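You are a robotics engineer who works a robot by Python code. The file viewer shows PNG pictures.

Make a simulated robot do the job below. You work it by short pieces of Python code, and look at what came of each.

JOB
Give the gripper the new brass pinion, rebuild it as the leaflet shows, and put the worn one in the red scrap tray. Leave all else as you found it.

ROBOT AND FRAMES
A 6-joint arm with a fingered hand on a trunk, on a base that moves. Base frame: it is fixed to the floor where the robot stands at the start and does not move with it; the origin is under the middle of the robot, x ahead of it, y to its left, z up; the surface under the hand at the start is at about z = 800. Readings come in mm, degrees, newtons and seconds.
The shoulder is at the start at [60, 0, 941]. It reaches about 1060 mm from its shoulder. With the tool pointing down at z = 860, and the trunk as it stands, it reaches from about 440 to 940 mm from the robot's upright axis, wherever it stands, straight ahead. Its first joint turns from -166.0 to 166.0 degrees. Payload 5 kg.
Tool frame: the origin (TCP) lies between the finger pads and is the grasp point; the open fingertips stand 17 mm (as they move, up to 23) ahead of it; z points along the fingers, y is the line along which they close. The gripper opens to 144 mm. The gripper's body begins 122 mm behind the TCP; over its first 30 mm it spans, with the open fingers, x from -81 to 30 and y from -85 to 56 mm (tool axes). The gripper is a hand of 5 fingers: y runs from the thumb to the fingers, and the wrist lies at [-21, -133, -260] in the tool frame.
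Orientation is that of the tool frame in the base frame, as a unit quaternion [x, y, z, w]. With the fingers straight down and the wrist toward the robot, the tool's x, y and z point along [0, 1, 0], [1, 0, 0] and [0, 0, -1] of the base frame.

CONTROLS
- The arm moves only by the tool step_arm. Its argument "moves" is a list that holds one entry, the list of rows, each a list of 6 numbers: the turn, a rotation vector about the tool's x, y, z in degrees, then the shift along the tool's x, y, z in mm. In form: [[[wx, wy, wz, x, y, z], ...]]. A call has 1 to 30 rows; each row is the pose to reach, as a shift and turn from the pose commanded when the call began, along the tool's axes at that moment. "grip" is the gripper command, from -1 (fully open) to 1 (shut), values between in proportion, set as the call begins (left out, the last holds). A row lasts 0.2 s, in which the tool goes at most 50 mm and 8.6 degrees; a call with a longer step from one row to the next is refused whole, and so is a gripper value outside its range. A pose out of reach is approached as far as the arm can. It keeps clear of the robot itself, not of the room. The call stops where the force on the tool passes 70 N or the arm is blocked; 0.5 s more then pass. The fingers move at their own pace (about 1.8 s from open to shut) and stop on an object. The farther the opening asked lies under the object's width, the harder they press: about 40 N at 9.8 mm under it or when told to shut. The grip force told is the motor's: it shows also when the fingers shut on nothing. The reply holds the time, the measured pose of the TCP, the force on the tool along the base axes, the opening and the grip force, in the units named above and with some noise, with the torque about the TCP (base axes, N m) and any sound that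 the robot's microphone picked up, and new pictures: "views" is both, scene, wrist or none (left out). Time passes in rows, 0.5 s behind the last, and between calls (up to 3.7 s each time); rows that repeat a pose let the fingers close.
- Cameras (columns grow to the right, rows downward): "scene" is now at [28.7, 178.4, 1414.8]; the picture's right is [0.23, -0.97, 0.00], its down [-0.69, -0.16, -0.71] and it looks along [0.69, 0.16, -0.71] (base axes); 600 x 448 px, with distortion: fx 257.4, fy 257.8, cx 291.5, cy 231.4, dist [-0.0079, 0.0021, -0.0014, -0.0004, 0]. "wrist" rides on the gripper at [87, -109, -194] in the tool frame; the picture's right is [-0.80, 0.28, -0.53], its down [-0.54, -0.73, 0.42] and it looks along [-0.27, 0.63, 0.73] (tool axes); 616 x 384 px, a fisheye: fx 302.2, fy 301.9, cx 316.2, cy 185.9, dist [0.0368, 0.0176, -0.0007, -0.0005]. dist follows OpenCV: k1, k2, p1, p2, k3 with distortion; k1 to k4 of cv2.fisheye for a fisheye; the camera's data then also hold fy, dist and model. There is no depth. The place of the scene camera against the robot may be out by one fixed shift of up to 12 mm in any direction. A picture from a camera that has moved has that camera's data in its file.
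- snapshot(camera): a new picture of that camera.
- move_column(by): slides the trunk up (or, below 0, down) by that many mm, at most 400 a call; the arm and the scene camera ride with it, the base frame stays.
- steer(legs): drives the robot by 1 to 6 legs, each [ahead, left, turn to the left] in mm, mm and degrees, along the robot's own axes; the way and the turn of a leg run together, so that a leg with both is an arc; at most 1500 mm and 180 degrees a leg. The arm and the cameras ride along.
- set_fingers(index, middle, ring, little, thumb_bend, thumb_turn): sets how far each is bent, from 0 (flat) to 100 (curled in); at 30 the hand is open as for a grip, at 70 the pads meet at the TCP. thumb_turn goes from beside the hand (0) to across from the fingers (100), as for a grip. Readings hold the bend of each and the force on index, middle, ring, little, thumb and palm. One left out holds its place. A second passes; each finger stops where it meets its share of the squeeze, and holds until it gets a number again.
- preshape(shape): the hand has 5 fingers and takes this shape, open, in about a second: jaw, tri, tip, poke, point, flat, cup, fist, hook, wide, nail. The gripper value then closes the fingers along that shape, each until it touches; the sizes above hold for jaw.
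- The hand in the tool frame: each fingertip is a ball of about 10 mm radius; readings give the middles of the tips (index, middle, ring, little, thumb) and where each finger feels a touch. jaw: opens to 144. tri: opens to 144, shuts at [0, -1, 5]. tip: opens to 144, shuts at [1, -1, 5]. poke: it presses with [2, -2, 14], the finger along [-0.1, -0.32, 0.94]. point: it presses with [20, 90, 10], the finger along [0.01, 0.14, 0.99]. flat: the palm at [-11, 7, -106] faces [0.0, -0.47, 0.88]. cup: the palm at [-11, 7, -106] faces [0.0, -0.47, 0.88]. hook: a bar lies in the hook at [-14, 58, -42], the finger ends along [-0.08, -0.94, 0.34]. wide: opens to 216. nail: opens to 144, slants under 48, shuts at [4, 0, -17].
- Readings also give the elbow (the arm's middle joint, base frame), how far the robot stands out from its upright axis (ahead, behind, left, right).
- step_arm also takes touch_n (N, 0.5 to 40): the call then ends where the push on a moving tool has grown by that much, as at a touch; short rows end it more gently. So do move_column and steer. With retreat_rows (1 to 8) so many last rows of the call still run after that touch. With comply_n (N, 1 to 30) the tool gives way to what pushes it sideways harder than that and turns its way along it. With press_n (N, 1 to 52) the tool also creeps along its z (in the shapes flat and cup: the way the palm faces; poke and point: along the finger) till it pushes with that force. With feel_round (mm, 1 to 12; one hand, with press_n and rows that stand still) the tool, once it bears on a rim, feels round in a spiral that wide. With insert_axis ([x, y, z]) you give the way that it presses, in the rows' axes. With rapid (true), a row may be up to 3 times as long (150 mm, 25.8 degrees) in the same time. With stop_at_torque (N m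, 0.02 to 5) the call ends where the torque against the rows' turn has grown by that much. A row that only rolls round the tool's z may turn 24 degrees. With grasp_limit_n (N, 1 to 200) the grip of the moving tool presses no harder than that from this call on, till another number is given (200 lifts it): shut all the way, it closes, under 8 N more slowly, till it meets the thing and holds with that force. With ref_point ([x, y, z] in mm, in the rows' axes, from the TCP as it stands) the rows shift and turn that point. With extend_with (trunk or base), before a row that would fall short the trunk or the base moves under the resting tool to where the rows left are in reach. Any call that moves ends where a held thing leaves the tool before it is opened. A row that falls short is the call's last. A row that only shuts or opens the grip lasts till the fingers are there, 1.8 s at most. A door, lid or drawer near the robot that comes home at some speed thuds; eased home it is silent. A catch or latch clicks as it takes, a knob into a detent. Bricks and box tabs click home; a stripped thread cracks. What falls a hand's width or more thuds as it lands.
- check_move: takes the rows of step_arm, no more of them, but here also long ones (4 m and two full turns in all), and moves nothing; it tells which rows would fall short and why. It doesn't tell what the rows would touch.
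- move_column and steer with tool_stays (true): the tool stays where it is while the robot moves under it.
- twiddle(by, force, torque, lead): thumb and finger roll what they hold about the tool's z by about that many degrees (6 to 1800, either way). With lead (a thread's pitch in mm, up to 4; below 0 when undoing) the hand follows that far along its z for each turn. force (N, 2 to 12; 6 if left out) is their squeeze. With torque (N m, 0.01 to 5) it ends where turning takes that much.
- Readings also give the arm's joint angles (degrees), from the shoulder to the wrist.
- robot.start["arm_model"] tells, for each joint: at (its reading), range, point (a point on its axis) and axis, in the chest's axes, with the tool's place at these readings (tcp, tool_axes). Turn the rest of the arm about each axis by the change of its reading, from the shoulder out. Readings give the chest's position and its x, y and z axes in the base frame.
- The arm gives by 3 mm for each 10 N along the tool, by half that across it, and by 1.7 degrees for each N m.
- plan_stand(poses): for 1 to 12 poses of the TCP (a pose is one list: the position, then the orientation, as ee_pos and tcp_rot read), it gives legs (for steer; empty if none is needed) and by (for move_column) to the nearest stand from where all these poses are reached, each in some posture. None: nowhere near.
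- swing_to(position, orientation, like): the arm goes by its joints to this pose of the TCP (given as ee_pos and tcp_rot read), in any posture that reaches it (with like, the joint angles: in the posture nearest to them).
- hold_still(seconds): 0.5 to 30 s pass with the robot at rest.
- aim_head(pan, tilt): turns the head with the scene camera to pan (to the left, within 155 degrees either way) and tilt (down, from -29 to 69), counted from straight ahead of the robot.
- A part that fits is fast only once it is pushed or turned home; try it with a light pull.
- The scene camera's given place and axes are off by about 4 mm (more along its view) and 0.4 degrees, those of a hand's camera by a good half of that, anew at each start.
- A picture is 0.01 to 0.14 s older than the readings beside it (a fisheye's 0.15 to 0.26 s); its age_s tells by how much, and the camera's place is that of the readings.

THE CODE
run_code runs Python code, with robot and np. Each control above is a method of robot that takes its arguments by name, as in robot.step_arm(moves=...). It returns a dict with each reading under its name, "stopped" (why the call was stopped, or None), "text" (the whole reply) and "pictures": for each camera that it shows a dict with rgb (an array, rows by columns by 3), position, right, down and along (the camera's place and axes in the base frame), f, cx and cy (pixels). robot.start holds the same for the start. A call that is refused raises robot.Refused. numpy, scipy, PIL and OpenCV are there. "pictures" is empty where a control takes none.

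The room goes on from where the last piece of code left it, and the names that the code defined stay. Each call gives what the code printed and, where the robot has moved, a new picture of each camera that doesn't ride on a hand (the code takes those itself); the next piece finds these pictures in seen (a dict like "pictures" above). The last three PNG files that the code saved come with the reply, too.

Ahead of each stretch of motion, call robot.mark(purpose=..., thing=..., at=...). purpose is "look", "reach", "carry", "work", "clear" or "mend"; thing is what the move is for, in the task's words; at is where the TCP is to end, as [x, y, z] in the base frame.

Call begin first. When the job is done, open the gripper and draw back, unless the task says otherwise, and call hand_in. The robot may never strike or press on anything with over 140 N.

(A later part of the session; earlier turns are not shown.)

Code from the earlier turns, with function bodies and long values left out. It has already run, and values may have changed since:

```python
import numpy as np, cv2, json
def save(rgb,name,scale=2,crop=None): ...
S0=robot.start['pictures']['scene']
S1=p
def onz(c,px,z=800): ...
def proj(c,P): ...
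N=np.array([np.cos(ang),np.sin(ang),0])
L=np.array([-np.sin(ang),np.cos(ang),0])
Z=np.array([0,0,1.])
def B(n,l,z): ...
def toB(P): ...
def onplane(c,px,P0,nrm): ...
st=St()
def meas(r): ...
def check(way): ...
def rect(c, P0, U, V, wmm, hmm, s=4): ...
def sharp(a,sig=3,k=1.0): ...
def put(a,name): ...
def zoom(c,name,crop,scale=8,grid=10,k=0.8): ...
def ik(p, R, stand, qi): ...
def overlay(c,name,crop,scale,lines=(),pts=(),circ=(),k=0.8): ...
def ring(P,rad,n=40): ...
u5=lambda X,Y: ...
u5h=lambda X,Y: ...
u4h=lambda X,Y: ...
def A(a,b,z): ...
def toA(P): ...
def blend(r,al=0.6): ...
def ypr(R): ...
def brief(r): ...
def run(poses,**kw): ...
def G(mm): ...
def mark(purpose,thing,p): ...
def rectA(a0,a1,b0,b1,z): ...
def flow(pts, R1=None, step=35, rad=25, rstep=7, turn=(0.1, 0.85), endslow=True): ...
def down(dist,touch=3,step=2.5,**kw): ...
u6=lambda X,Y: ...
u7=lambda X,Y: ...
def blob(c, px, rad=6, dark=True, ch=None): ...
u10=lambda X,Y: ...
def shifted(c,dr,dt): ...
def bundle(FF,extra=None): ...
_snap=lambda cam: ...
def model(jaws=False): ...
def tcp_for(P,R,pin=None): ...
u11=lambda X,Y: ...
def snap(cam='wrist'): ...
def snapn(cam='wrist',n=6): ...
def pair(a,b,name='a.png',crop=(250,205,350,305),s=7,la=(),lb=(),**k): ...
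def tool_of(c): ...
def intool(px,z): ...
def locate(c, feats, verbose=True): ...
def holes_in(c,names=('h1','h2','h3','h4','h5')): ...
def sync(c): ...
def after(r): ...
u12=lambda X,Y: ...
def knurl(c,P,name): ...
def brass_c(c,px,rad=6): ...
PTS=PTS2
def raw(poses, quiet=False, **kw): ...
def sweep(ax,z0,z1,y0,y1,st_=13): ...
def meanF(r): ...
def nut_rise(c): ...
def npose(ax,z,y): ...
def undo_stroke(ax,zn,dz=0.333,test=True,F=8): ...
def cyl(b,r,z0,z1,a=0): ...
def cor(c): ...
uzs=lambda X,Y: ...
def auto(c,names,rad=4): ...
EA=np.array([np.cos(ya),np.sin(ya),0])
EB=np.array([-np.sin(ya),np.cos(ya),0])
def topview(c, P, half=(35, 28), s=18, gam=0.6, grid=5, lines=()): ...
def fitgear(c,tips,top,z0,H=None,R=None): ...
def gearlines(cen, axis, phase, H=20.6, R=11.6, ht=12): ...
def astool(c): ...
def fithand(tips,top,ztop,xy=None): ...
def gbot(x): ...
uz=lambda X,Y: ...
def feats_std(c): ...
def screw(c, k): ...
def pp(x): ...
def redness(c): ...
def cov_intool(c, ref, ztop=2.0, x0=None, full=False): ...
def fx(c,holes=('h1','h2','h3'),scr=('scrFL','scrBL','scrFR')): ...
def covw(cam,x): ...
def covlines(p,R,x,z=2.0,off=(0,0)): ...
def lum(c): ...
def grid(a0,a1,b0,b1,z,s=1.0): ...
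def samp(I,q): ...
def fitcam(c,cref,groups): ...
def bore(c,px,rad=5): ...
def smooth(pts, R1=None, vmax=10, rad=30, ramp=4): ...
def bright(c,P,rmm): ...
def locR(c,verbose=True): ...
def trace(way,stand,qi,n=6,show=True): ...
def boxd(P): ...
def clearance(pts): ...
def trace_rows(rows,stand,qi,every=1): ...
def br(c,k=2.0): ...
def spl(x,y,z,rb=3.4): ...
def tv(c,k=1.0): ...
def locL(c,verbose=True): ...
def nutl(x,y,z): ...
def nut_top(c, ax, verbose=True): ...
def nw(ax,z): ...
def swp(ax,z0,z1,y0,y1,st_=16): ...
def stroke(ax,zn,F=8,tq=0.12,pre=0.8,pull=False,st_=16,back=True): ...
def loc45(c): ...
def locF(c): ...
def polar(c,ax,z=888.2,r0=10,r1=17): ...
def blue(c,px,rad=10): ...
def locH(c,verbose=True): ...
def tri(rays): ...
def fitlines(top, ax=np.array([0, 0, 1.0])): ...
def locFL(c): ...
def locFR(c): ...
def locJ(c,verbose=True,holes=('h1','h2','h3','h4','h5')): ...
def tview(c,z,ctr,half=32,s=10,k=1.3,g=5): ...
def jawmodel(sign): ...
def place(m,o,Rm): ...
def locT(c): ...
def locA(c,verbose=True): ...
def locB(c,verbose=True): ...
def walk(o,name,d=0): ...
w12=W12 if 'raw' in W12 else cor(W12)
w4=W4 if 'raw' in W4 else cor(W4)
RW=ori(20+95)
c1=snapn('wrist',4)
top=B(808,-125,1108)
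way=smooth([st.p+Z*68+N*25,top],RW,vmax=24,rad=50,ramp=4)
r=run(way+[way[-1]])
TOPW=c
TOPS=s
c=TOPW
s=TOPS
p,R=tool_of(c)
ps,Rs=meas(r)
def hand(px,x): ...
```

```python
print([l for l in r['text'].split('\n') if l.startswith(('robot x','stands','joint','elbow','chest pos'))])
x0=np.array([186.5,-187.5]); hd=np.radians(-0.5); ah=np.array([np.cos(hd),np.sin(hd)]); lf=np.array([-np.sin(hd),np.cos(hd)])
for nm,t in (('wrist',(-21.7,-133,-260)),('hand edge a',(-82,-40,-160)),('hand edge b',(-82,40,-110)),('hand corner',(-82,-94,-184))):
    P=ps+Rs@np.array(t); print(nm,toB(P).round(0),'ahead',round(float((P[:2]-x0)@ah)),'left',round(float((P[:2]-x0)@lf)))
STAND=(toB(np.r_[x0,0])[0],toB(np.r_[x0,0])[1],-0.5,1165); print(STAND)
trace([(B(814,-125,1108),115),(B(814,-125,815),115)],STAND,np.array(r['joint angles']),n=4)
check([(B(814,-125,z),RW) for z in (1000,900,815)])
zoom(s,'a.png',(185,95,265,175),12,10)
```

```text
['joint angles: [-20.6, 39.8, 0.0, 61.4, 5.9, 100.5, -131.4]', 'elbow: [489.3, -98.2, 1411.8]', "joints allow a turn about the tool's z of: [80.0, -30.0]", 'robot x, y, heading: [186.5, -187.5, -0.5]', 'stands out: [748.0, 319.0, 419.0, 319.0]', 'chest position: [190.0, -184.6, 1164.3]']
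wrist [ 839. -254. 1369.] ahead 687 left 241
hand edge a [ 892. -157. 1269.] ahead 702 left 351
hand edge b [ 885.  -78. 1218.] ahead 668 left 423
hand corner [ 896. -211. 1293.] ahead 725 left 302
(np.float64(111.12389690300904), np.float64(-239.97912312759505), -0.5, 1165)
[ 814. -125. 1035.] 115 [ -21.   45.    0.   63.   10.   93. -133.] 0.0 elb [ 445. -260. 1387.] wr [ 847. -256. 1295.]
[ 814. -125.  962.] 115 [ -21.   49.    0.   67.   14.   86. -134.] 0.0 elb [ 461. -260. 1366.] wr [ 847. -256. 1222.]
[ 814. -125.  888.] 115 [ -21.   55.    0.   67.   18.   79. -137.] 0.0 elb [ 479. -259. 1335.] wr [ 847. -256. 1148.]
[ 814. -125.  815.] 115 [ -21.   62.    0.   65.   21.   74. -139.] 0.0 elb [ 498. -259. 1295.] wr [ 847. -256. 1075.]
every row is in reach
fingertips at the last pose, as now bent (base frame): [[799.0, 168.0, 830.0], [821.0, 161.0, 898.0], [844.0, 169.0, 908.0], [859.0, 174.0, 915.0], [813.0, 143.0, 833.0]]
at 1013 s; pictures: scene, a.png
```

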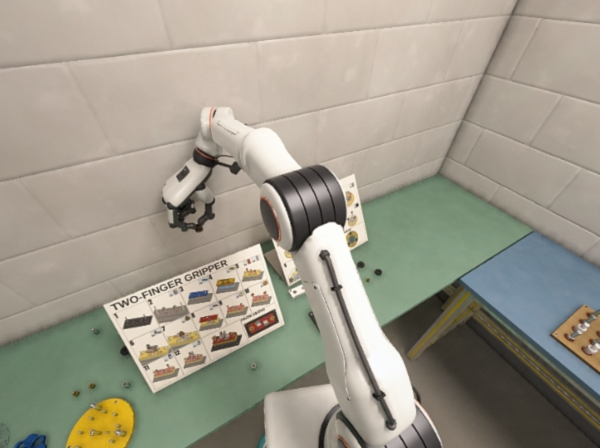

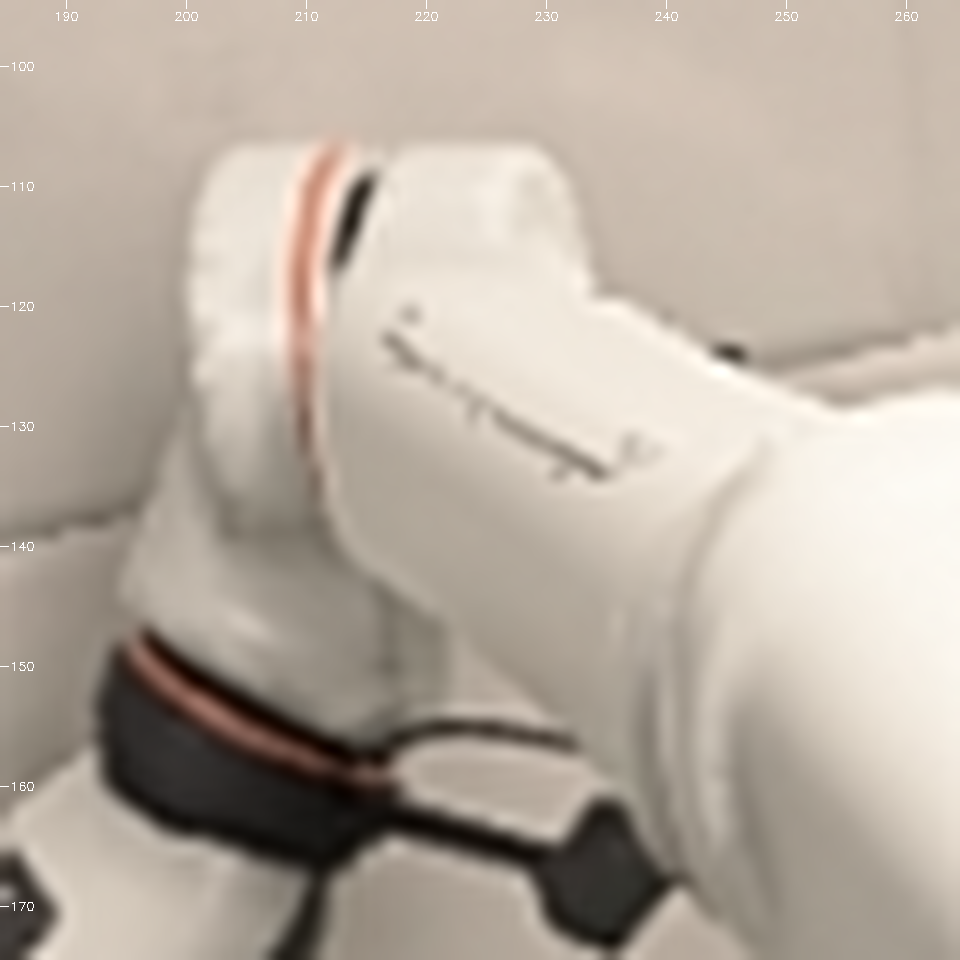

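```python
st.p=0.5*(tool_of(TOPW)[0]+ps); st.R=RW
mark('carry','worn pinion',B(812,-125,816))
way=smooth([B(812,-125,1060),B(812,-125,895)],RW,vmax=22,rad=30,ramp=4)
r=run(way+[way[-1]])
c=snapn('wrist',10); MIDW=c; save(c['rgb'],'a.png',2)
s=snapn('scene',10); MIDS=s; zoom(s,'b.png',(160,170,310,320),6,20); print(toB(tool_of(c)[0]))
```

```text
t 1016.1 A [321.4 324.  893.8] ypr [114.71, -0.06, 0.25] F [1.0, 0.4, -1.0] T [-0.02, 0.01, 0.01] open 3.8 gf 5.4 ff [5.0, 0.1, 0.1, 0.0, 5.0, 0.1] tips [  5.   12.3 -14.7] [  3.1 -16.  -18.7] stopped None
    ['touch: [[1.2, 4.7, -7.1], -, -, -, [2.8, -8.4, -6.7]]']
[ 813.7 -128.1  893.6]
at 1016 s; pictures: scene, a.png, b.png
```

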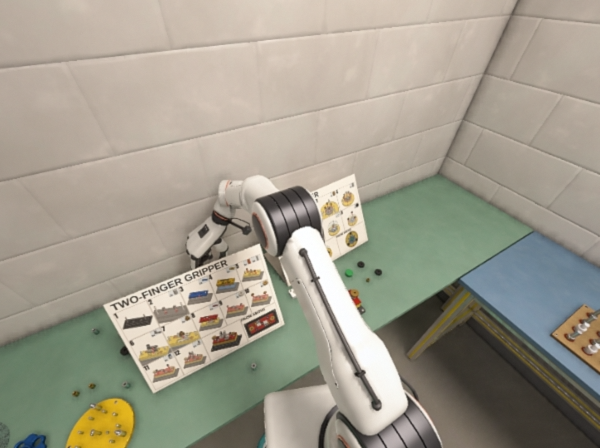

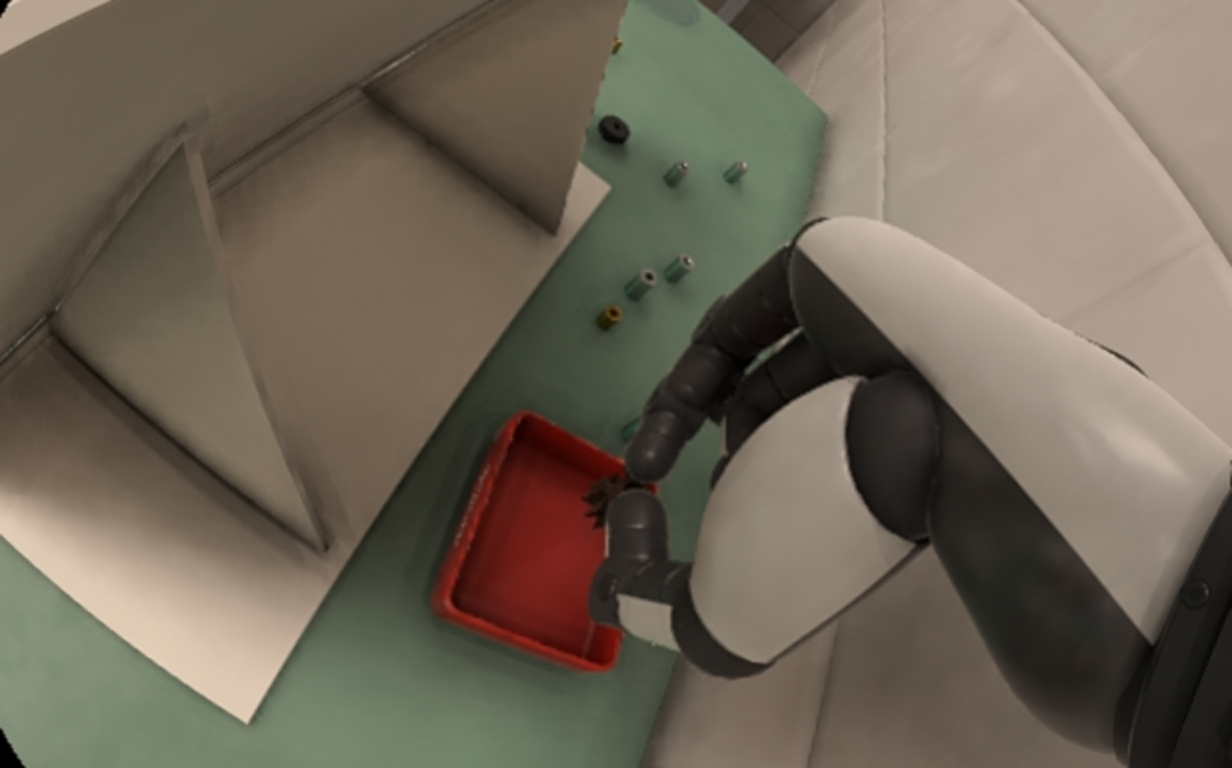

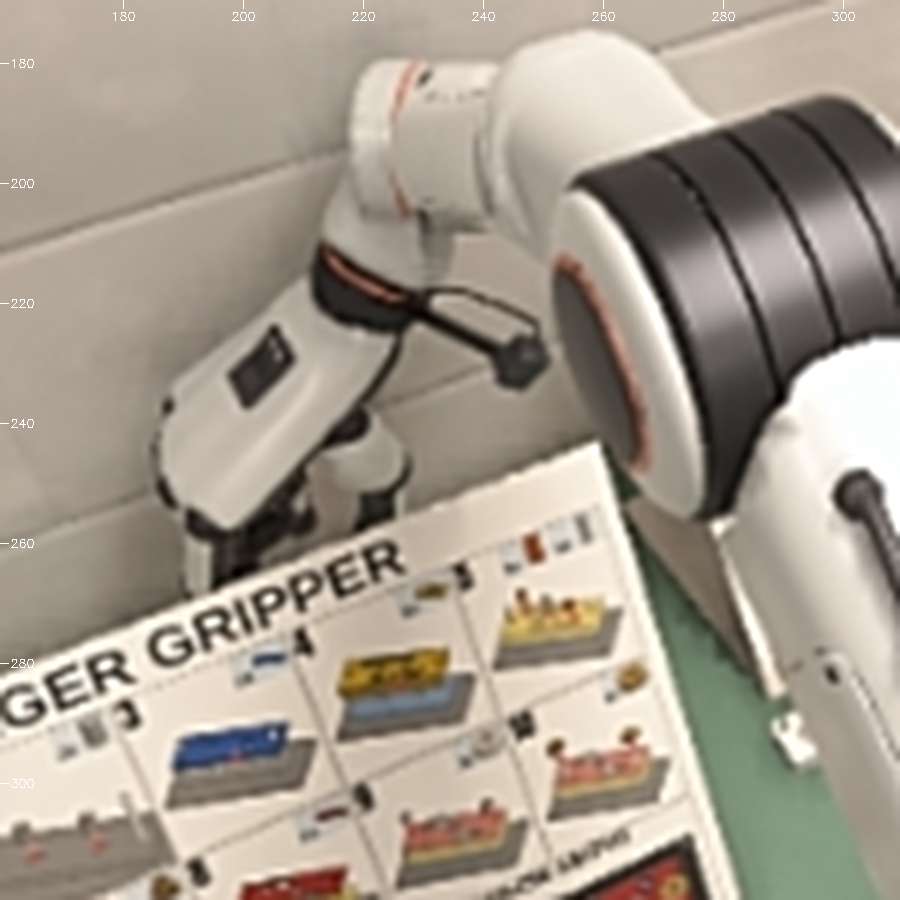

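```python
c=MIDW; print('cam',toB(np.array(c['position'])))
print('leaflet edge',[toB(onz(c,px,1064)).round(0).tolist() for px in ((2,28),(30,14),(63,0))])
a=zoom(dict(TOPW,rgb=np.clip(TOPW['rgb']*1.3,0,255)),None,(175,248,265,345),7,10); b_=zoom(dict(c,rgb=np.clip(c['rgb']*1.7,0,255)),None,(205,200,340,342),5,10)
H=max(a.shape[0],b_.shape[0]); pad=lambda x:np.pad(x,((0,H-x.shape[0]),(0,0),(0,0)))
put(np.hstack([pad(a),pad(b_)]),'a.png')
put(np.hstack([tview(cc,831,toA(B(815,-127,0))[:2],70,4.5,1.5,10) for cc in (TOPW,c)]),'b.png'); print(toA(B(815,-127,0)),toA(tool_of(c)[0]))
```

```text
cam [ 734.9 -245.  1086.9]
leaflet edge [[706.0, -234.0, 1064.0], [706.0, -230.0, 1064.0], [706.0, -226.0, 1064.0]]
[322.4 324.    0. ] [321.1 322.9 893.6]
at 1016 s; pictures: a.png, b.png
```

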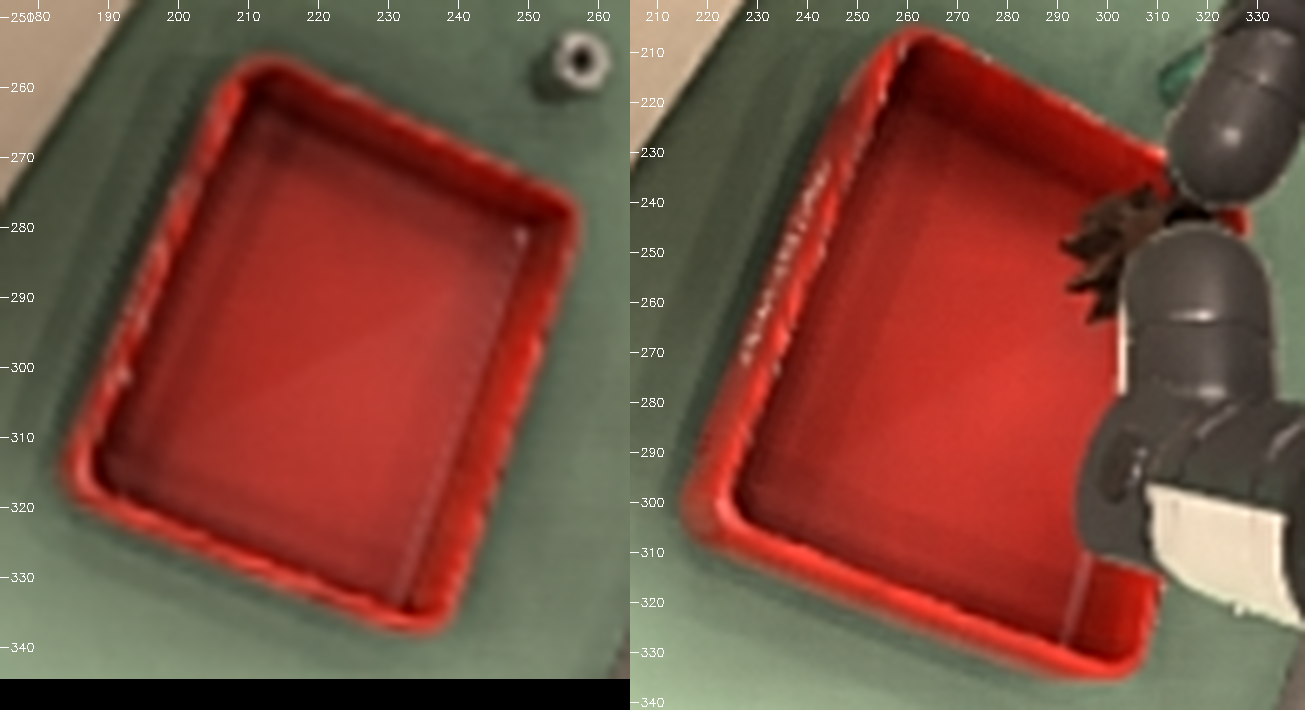

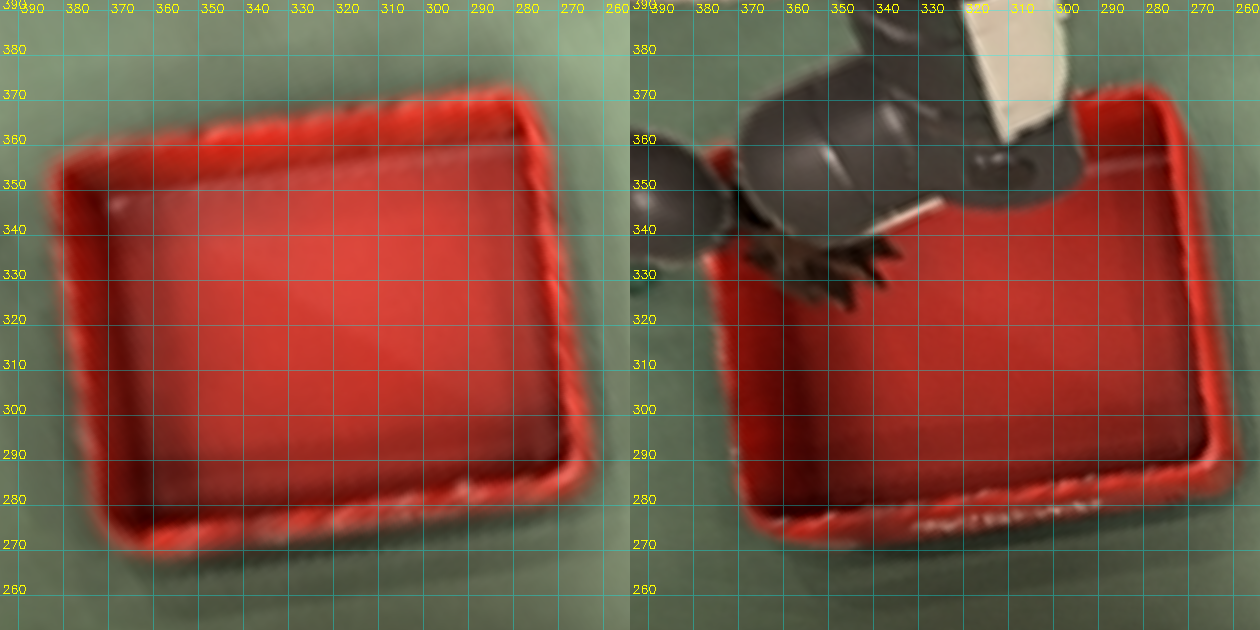

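```python
st.p=tool_of(MIDW)[0]; st.R=RW; p0=st.p.copy(); d=EB*0.6+EA*0.5
zs=[890,884,876,868,860,852,844,836,829,824,821,819,817.5,816,815,814]
r=raw([(np.r_[(p0+d)[:2],z],RW) for z in zs],touch_n=2.0)
c=snapn('wrist',8); LOWW=c; save(np.clip(c['rgb']*1.4,0,255),'a.png',2); print(toB(tool_of(c)[0]))
zoom(dict(c,rgb=np.clip(c['rgb']*1.8,0,255)),'b.png',(235,160,385,330),6,10)
```

```text
t 1020.6 A [320.4 325.2 817.1] ypr [114.71, -0.06, 0.25] F [0.5, 0.5, 0.1] T [-0.01, 0.02, 0.0] open 3.8 gf 5.6 ff [5.5, 0.0, 0.1, 0.0, 5.7, 0.0] tips [  5.   12.3 -14.7] [  3.1 -15.9 -17.2] stopped stopped in row 16: the force on the tool changed by as much as was asked; the commanded pose now lies on the row's line, as far along as the tool got
    ['touch: [[2.3, 4.7, -6.9], -, -, -, [3.3, -7.8, -6.3]]', "stopped in row 16: the force on the tool changed by as much as was asked; the commanded pose now lies on the row's line, as far along as the tool got"]
[ 814.6 -127.2  816.4]
at 1021 s; pictures: scene, a.png, b.png
```

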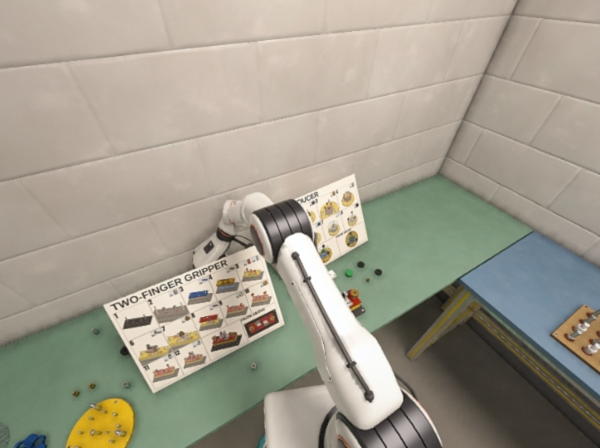

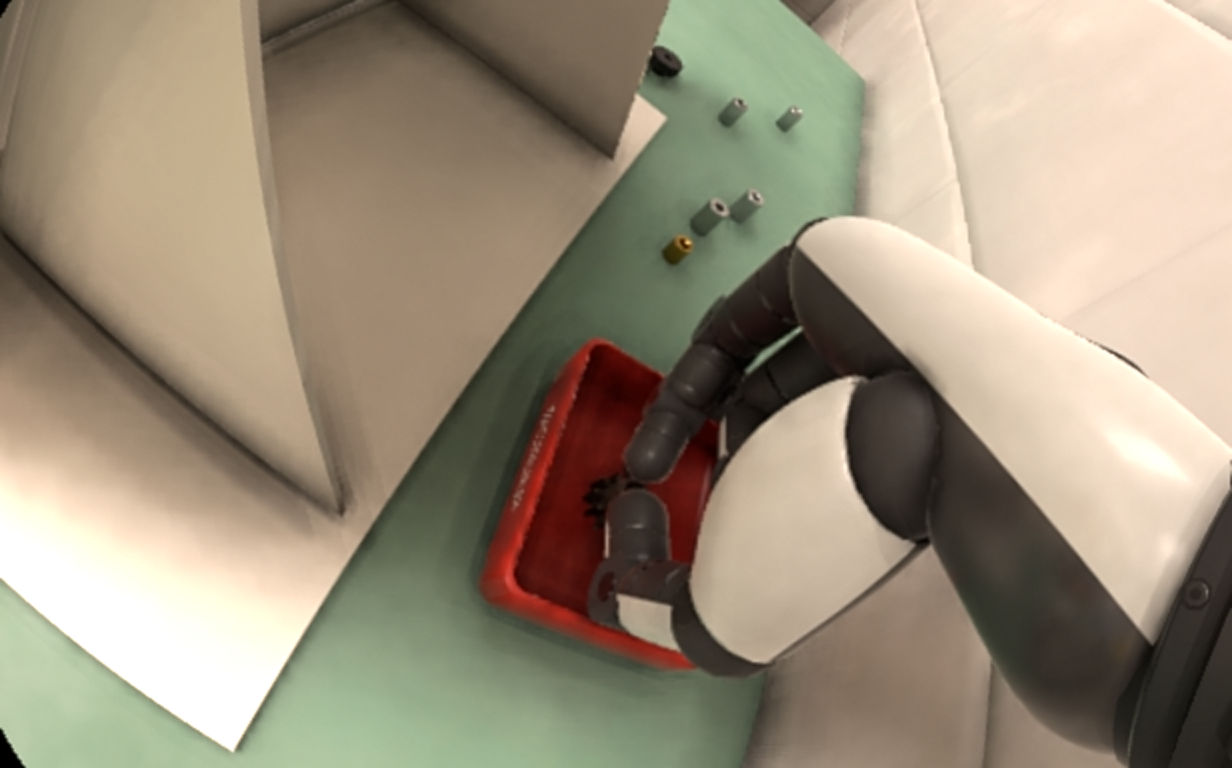

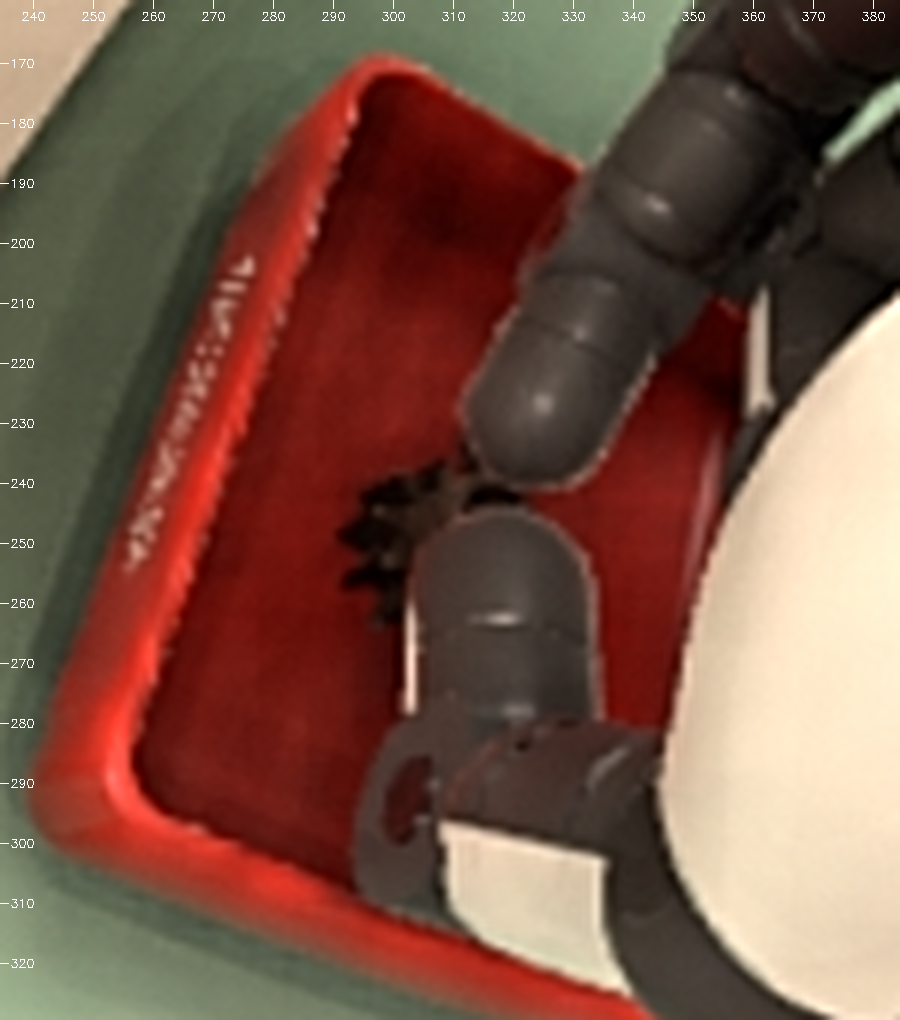

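```python
p0=st.p.copy()
mark('clear','worn pinion',B(812,-125,1108))
r=raw([(p0,RW)],grip=G(16),grasp_limit_n=200)
c=snapn('wrist',8)
zoom(dict(c,rgb=np.clip(c['rgb']*1.8,0,255)),'b.png',(235,160,385,330),6,10)
# the label, seen square on
o=B(763,-83,0); e=B(779,-189,0); u=(e-o)/np.linalg.norm(e-o)
im=rect(LOWW,o+Z*833,u,-Z,110,34,9); put(np.clip(sharp(im,7,0.8)*1.6,0,255),'a.png')
```

```text
t 1021.3 A [321.  324.6 818. ] ypr [114.71, -0.17, 0.27] F [0.2, 0.5, 0.5] T [0.0, -0.03, 0.04] open 6.2 gf 0.0 ff [0.0, 0.0, 0.0, 0.0, 0.0, 0.1] tips [  4.5  13.  -14. ] [  2.6 -17.9 -16.9] stopped None
at 1021 s; pictures: scene, b.png, a.png
```

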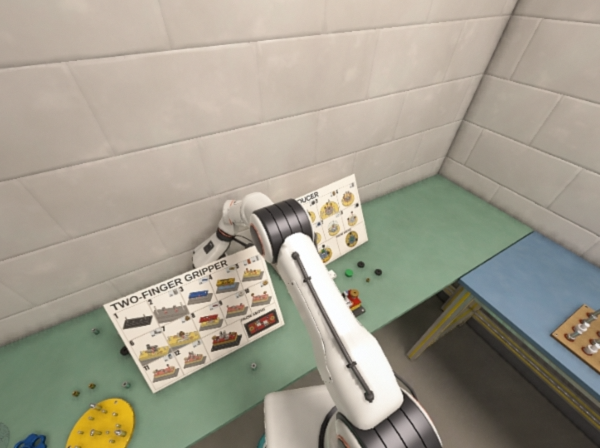

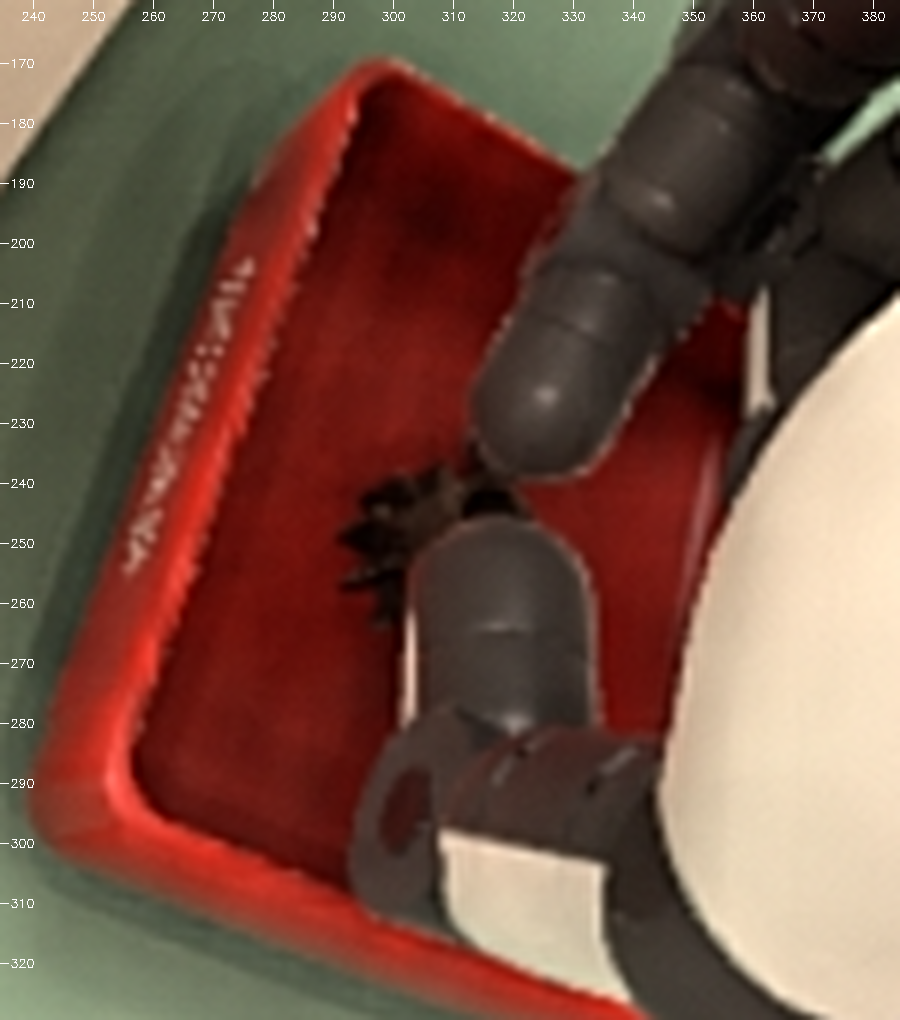

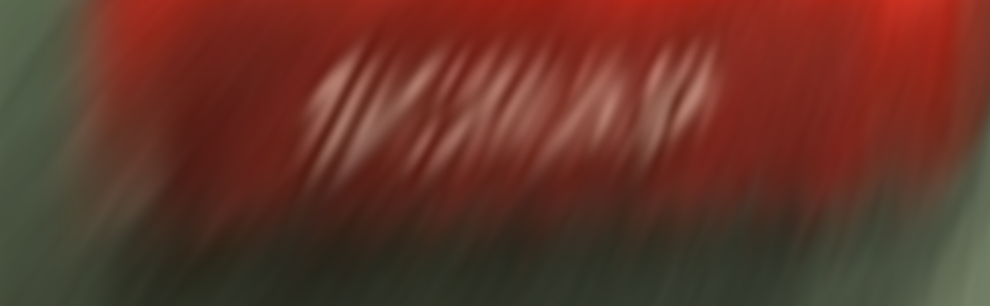

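```python
p0=st.p.copy()
w1=[(p0+Z*z,RW) for z in (0.5,3,9,18)]
st.p=p0+Z*18
top=np.r_[p0[:2],1108.0]
w2=[(np.r_[p0[:2],z],RW) for z in (848,866,886,910,938,968,998,1028,1056,1080,1098,1108,1108)]
st.p=p0
r=run(w1+w2)
c=snapn('wrist',10); ENDW=c; save(c['rgb'],'a.png',2)
put(np.hstack([zoom(dict(x,rgb=np.clip(x['rgb']*1.3,0,255)),None,(175,240,275,350),6,10) for x in (TOPW,c)]),'b.png')
print(toB(tool_of(c)[0]))
print('leaflet corner',toB(onz(c,(75,342),1064)).round(0))
```

```text
t 1025.3 A [ 320.2  323.2 1109. ] ypr [115.18, 0.25, 0.06] F [0.5, 0.4, 0.7] T [-0.01, -0.01, 0.01] open 16.4 gf 0.1 ff [0.0, 0.1, 0.0, 0.0, 0.0, 0.0] tips [  4.   19.1 -15.3] [  3.7 -19.4 -16.8] stopped None
[ 813.  -127.  1108.6]
leaflet corner [ 706. -276. 1064.]
at 1025 s; pictures: scene, a.png, b.png
```

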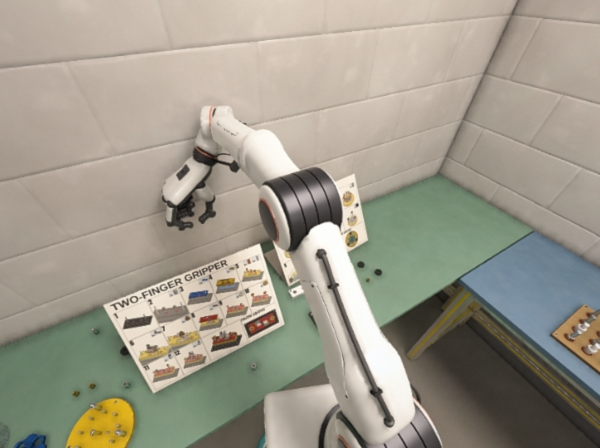

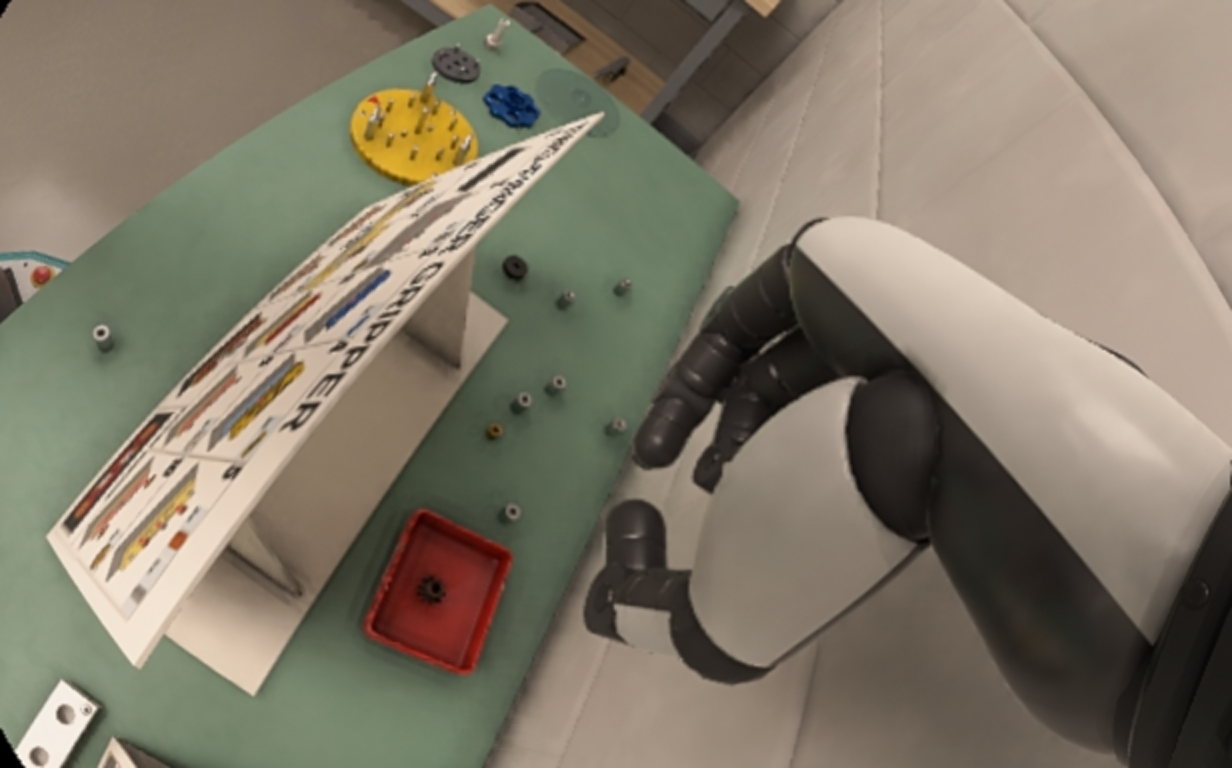

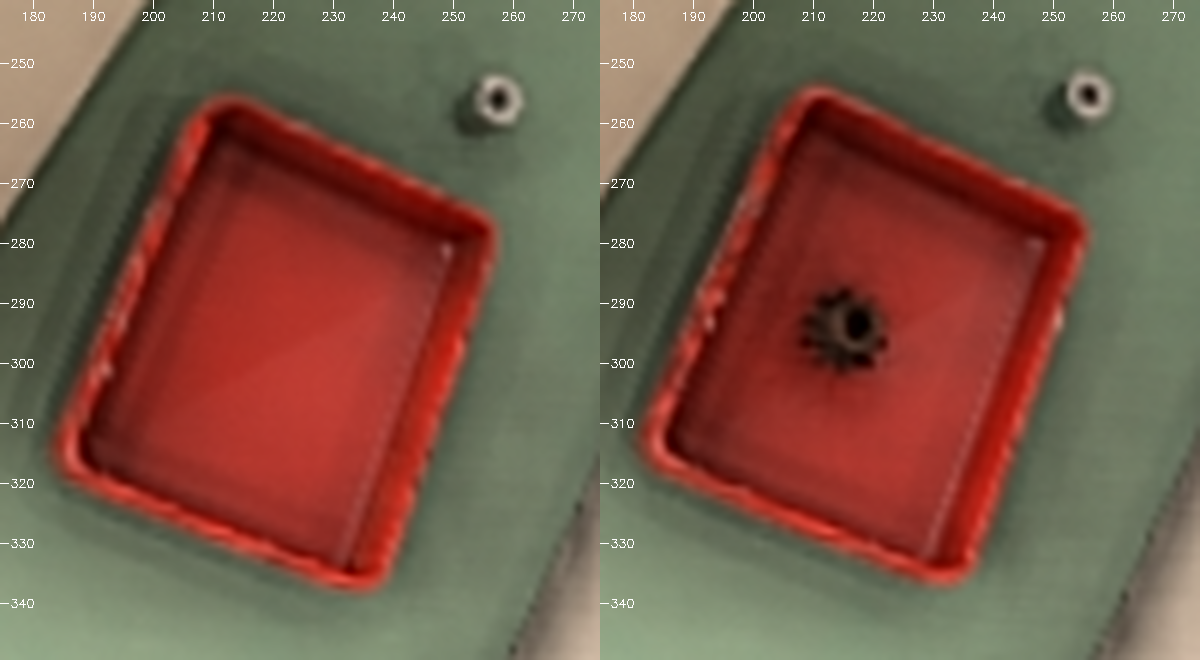

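```python
st.R=RW
end=B(535,-440,1115)
mark('clear','worn pinion',end)
way=smooth([B(640,-215,1122),end],RW,vmax=36,rad=90,ramp=3)
print([toB(p).round(0).tolist() for p,R in way]); check(way)
r=run(way+[way[-1]],grip=-1)
c=snapn('wrist',16); FINW=c; save(c['rgb'],'a.png',2)
px=proj(c,A(0,0,870))[0]; x,y=int(px[0]),int(px[1]); print(px)
zoom(dict(c,rgb=np.clip(c['rgb']*1.2,0,255)),'b.png',(max(x-75,0),max(y-75,0),x+75,min(y+75,384)),7,20)
```

```text
[[805.0, -131.0, 1109.0], [791.0, -138.0, 1110.0], [768.0, -150.0, 1112.0], [738.0, -165.0, 1114.0], [709.0, -180.0, 1117.0], [681.0, -199.0, 1118.0], [655.0, -221.0, 1120.0], [633.0, -246.0, 1120.0], [614.0, -273.0, 1120.0], [599.0, -303.0, 1119.0], [585.0, -334.0, 1118.0], [570.0, -364.0, 1117.0], [556.0, -394.0, 1116.0], [546.0, -417.0, 1116.0], [539.0, -432.0, 1115.0], [535.0, -440.0, 1115.0]]
would fall short: row 15, 16 (row 15: joint 6 at its end (1 is at the shoulder); short by 9.0 mm and 1.0 degrees; another posture of the arm reaches the last pose; with extend_with the robot looks for a place from which the rows are in reach)
fingertips at the last pose, as now bent (base frame): [[641.0, -215.0, 1131.0], [666.0, -230.0, 1183.0], [689.0, -224.0, 1193.0], [705.0, -219.0, 1203.0], [659.0, -249.0, 1132.0]]
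t 1029.1 A [  45.3   31.4 1114.1] ypr [114.35, 0.18, 0.31] F [0.0, 0.4, -0.5] T [-0.04, -0.03, -0.01] open 131.6 gf 0.0 ff [0.0, 0.0, 0.1, 0.0, 0.0, 0.0] tips [ 0.6 81.2  3.9] [ -0.8 -82.7   3.4] stopped None
    ['out of reach, approached as far as the arm can: row 15 (row 15: joint 6 at its end (1 is at the shoulder); short by 9.0 mm and 1.0 degrees)']
[187.6 292.4]
at 1031 s; pictures: scene, a.png, b.png
```

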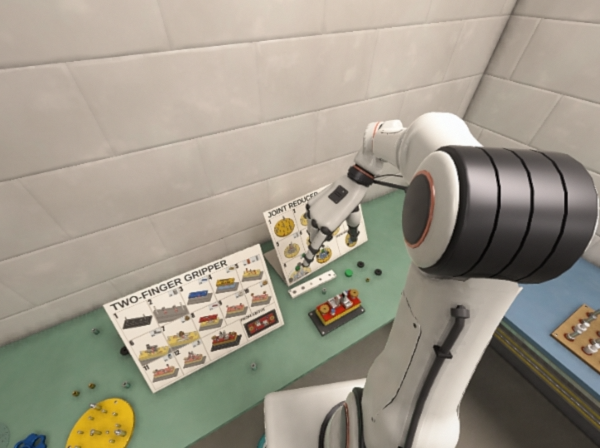

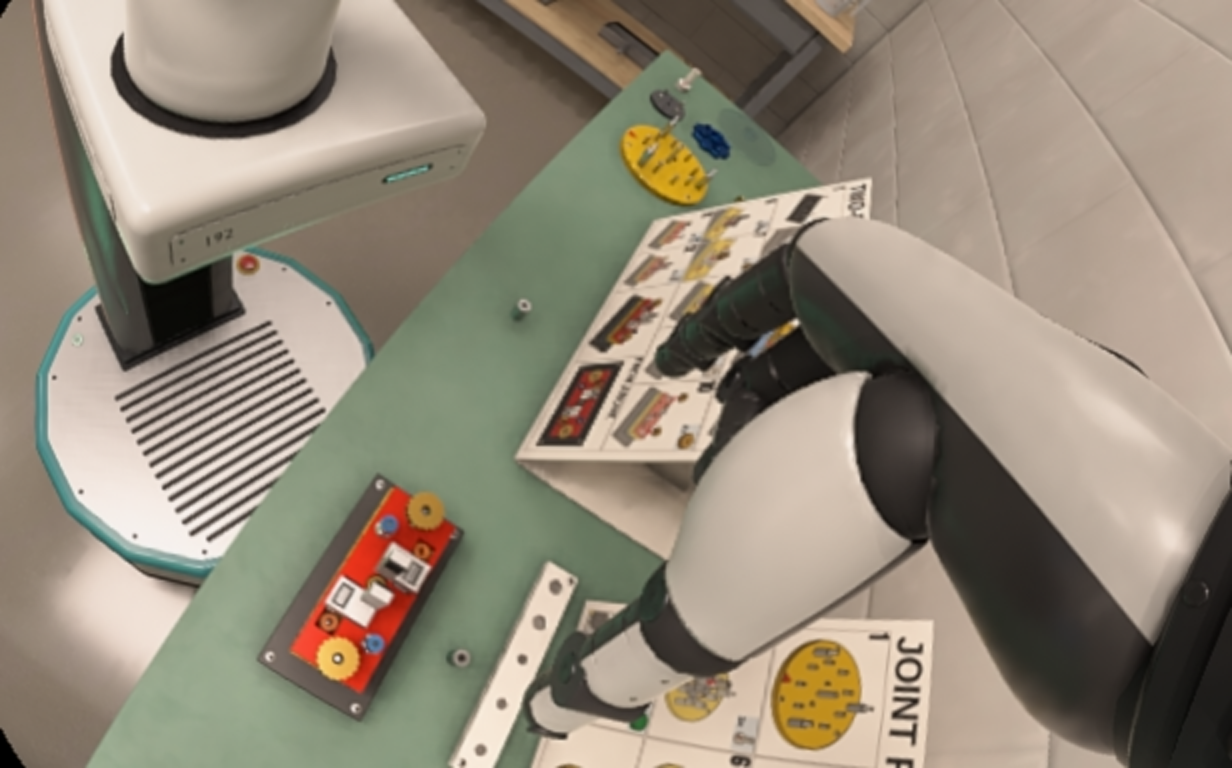

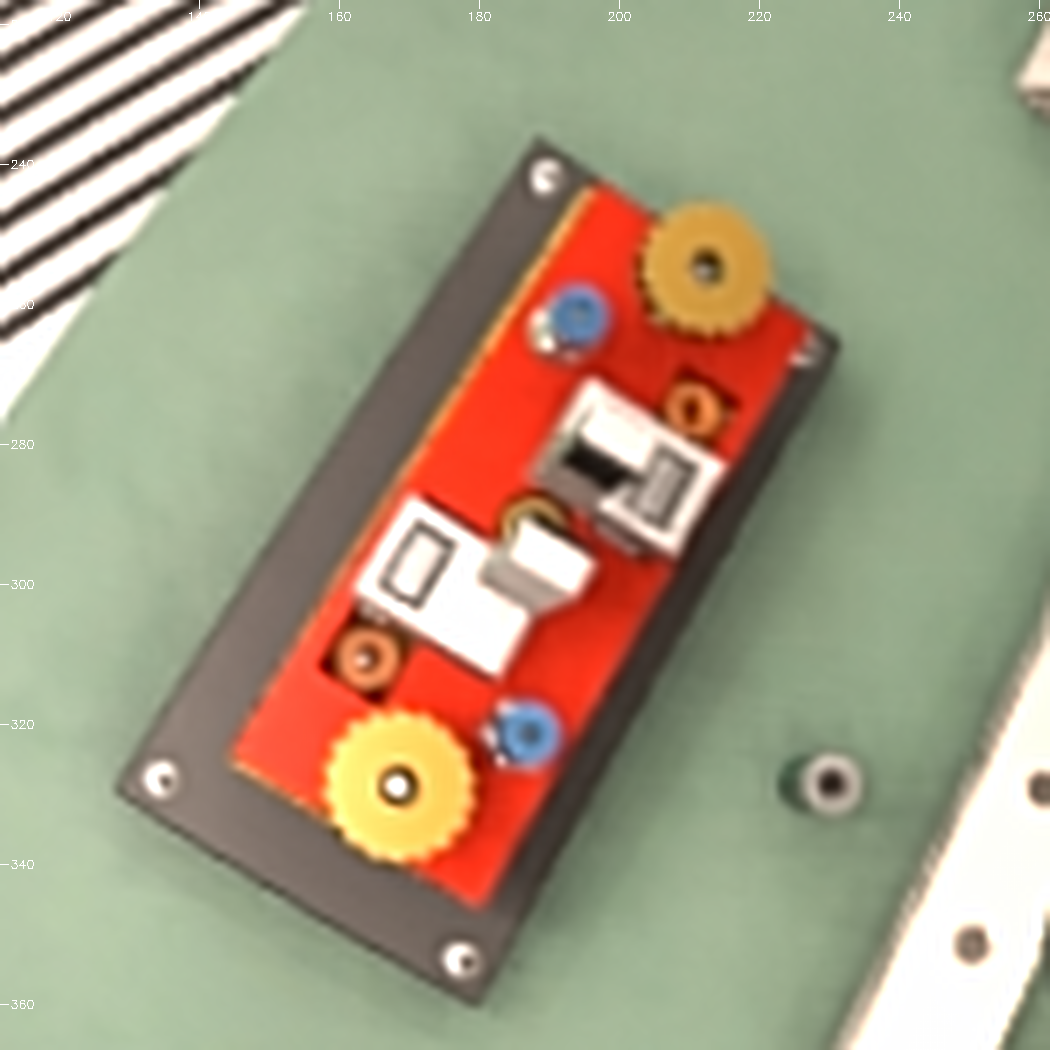

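```python
c=FINW
c0=locate(c,[(PTS['scrFL'],np.array([189.5,241.7])),(PTS['scrFR'],np.array([134.5,327.8])),(PTS['scrBR'],np.array([177.5,353.7])),(PTS['bush'],np.array([230.3,328.6]))]+holes_in(c,('h1','h2','h3','h4')))
a=overlay(dict(c0,rgb=np.clip(c0['rgb']*1.1,0,255)),None,(120,225,250,370),6,model(True))
w=locate(w4,holes_in(w4,('h1','h2','h3','h4','h5'))+[screw(w4,k) for k in ('scrFL','scrFR')]+auto(w4,['bush']))
put(a,'a.png')
s=snapn('scene',12)
def tableview(cam,k=1.1):
    nn,ll=np.meshgrid(np.arange(930,360,-1.),np.arange(720,-900,-1.),indexing='ij')
    P=B(0,0,808)+nn.reshape(-1,1)*N+ll.reshape(-1,1)*L
    px=proj(cam,P).reshape(nn.shape+(2,)).astype(np.float32)
    return np.clip(cv2.remap(np.asarray(cam['rgb'],np.float32),px[...,0],px[...,1],cv2.INTER_CUBIC)*k,0,255)
put(np.vstack([tableview(S0),tableview(S1),tableview(s)]),'b.png')
save(s['rgb'],'c.png',2)
```

```text
locate [-0.05, -0.14, -0.07, -0.4, 0.3, -0.33] res [[0.0, 0.2], [-0.0, 0.0], [-0.3, 0.5], [0.0, -0.3], [0.0, 0.0], [-0.1, -0.2], [0.0, -0.1], [0.1, -0.1]] tcp moves [-0.2 -1.  -0.4] tcp A [  46.4   32.2 1112.3]
locate [0.03, -0.03, -0.08, -0.18, -0.31, 0.8] res [[-0.2, 0.0], [0.0, 0.1], [0.1, 0.2], [-0.1, -0.0], [0.0, 0.1], [0.0, -0.1], [0.2, -0.3], [-0.1, -0.1]] tcp moves [ 0.6  0.5 -0.6] tcp A [-24.6 -92.1 978.1]
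at 1034 s; pictures: a.png, b.png, c.png
```

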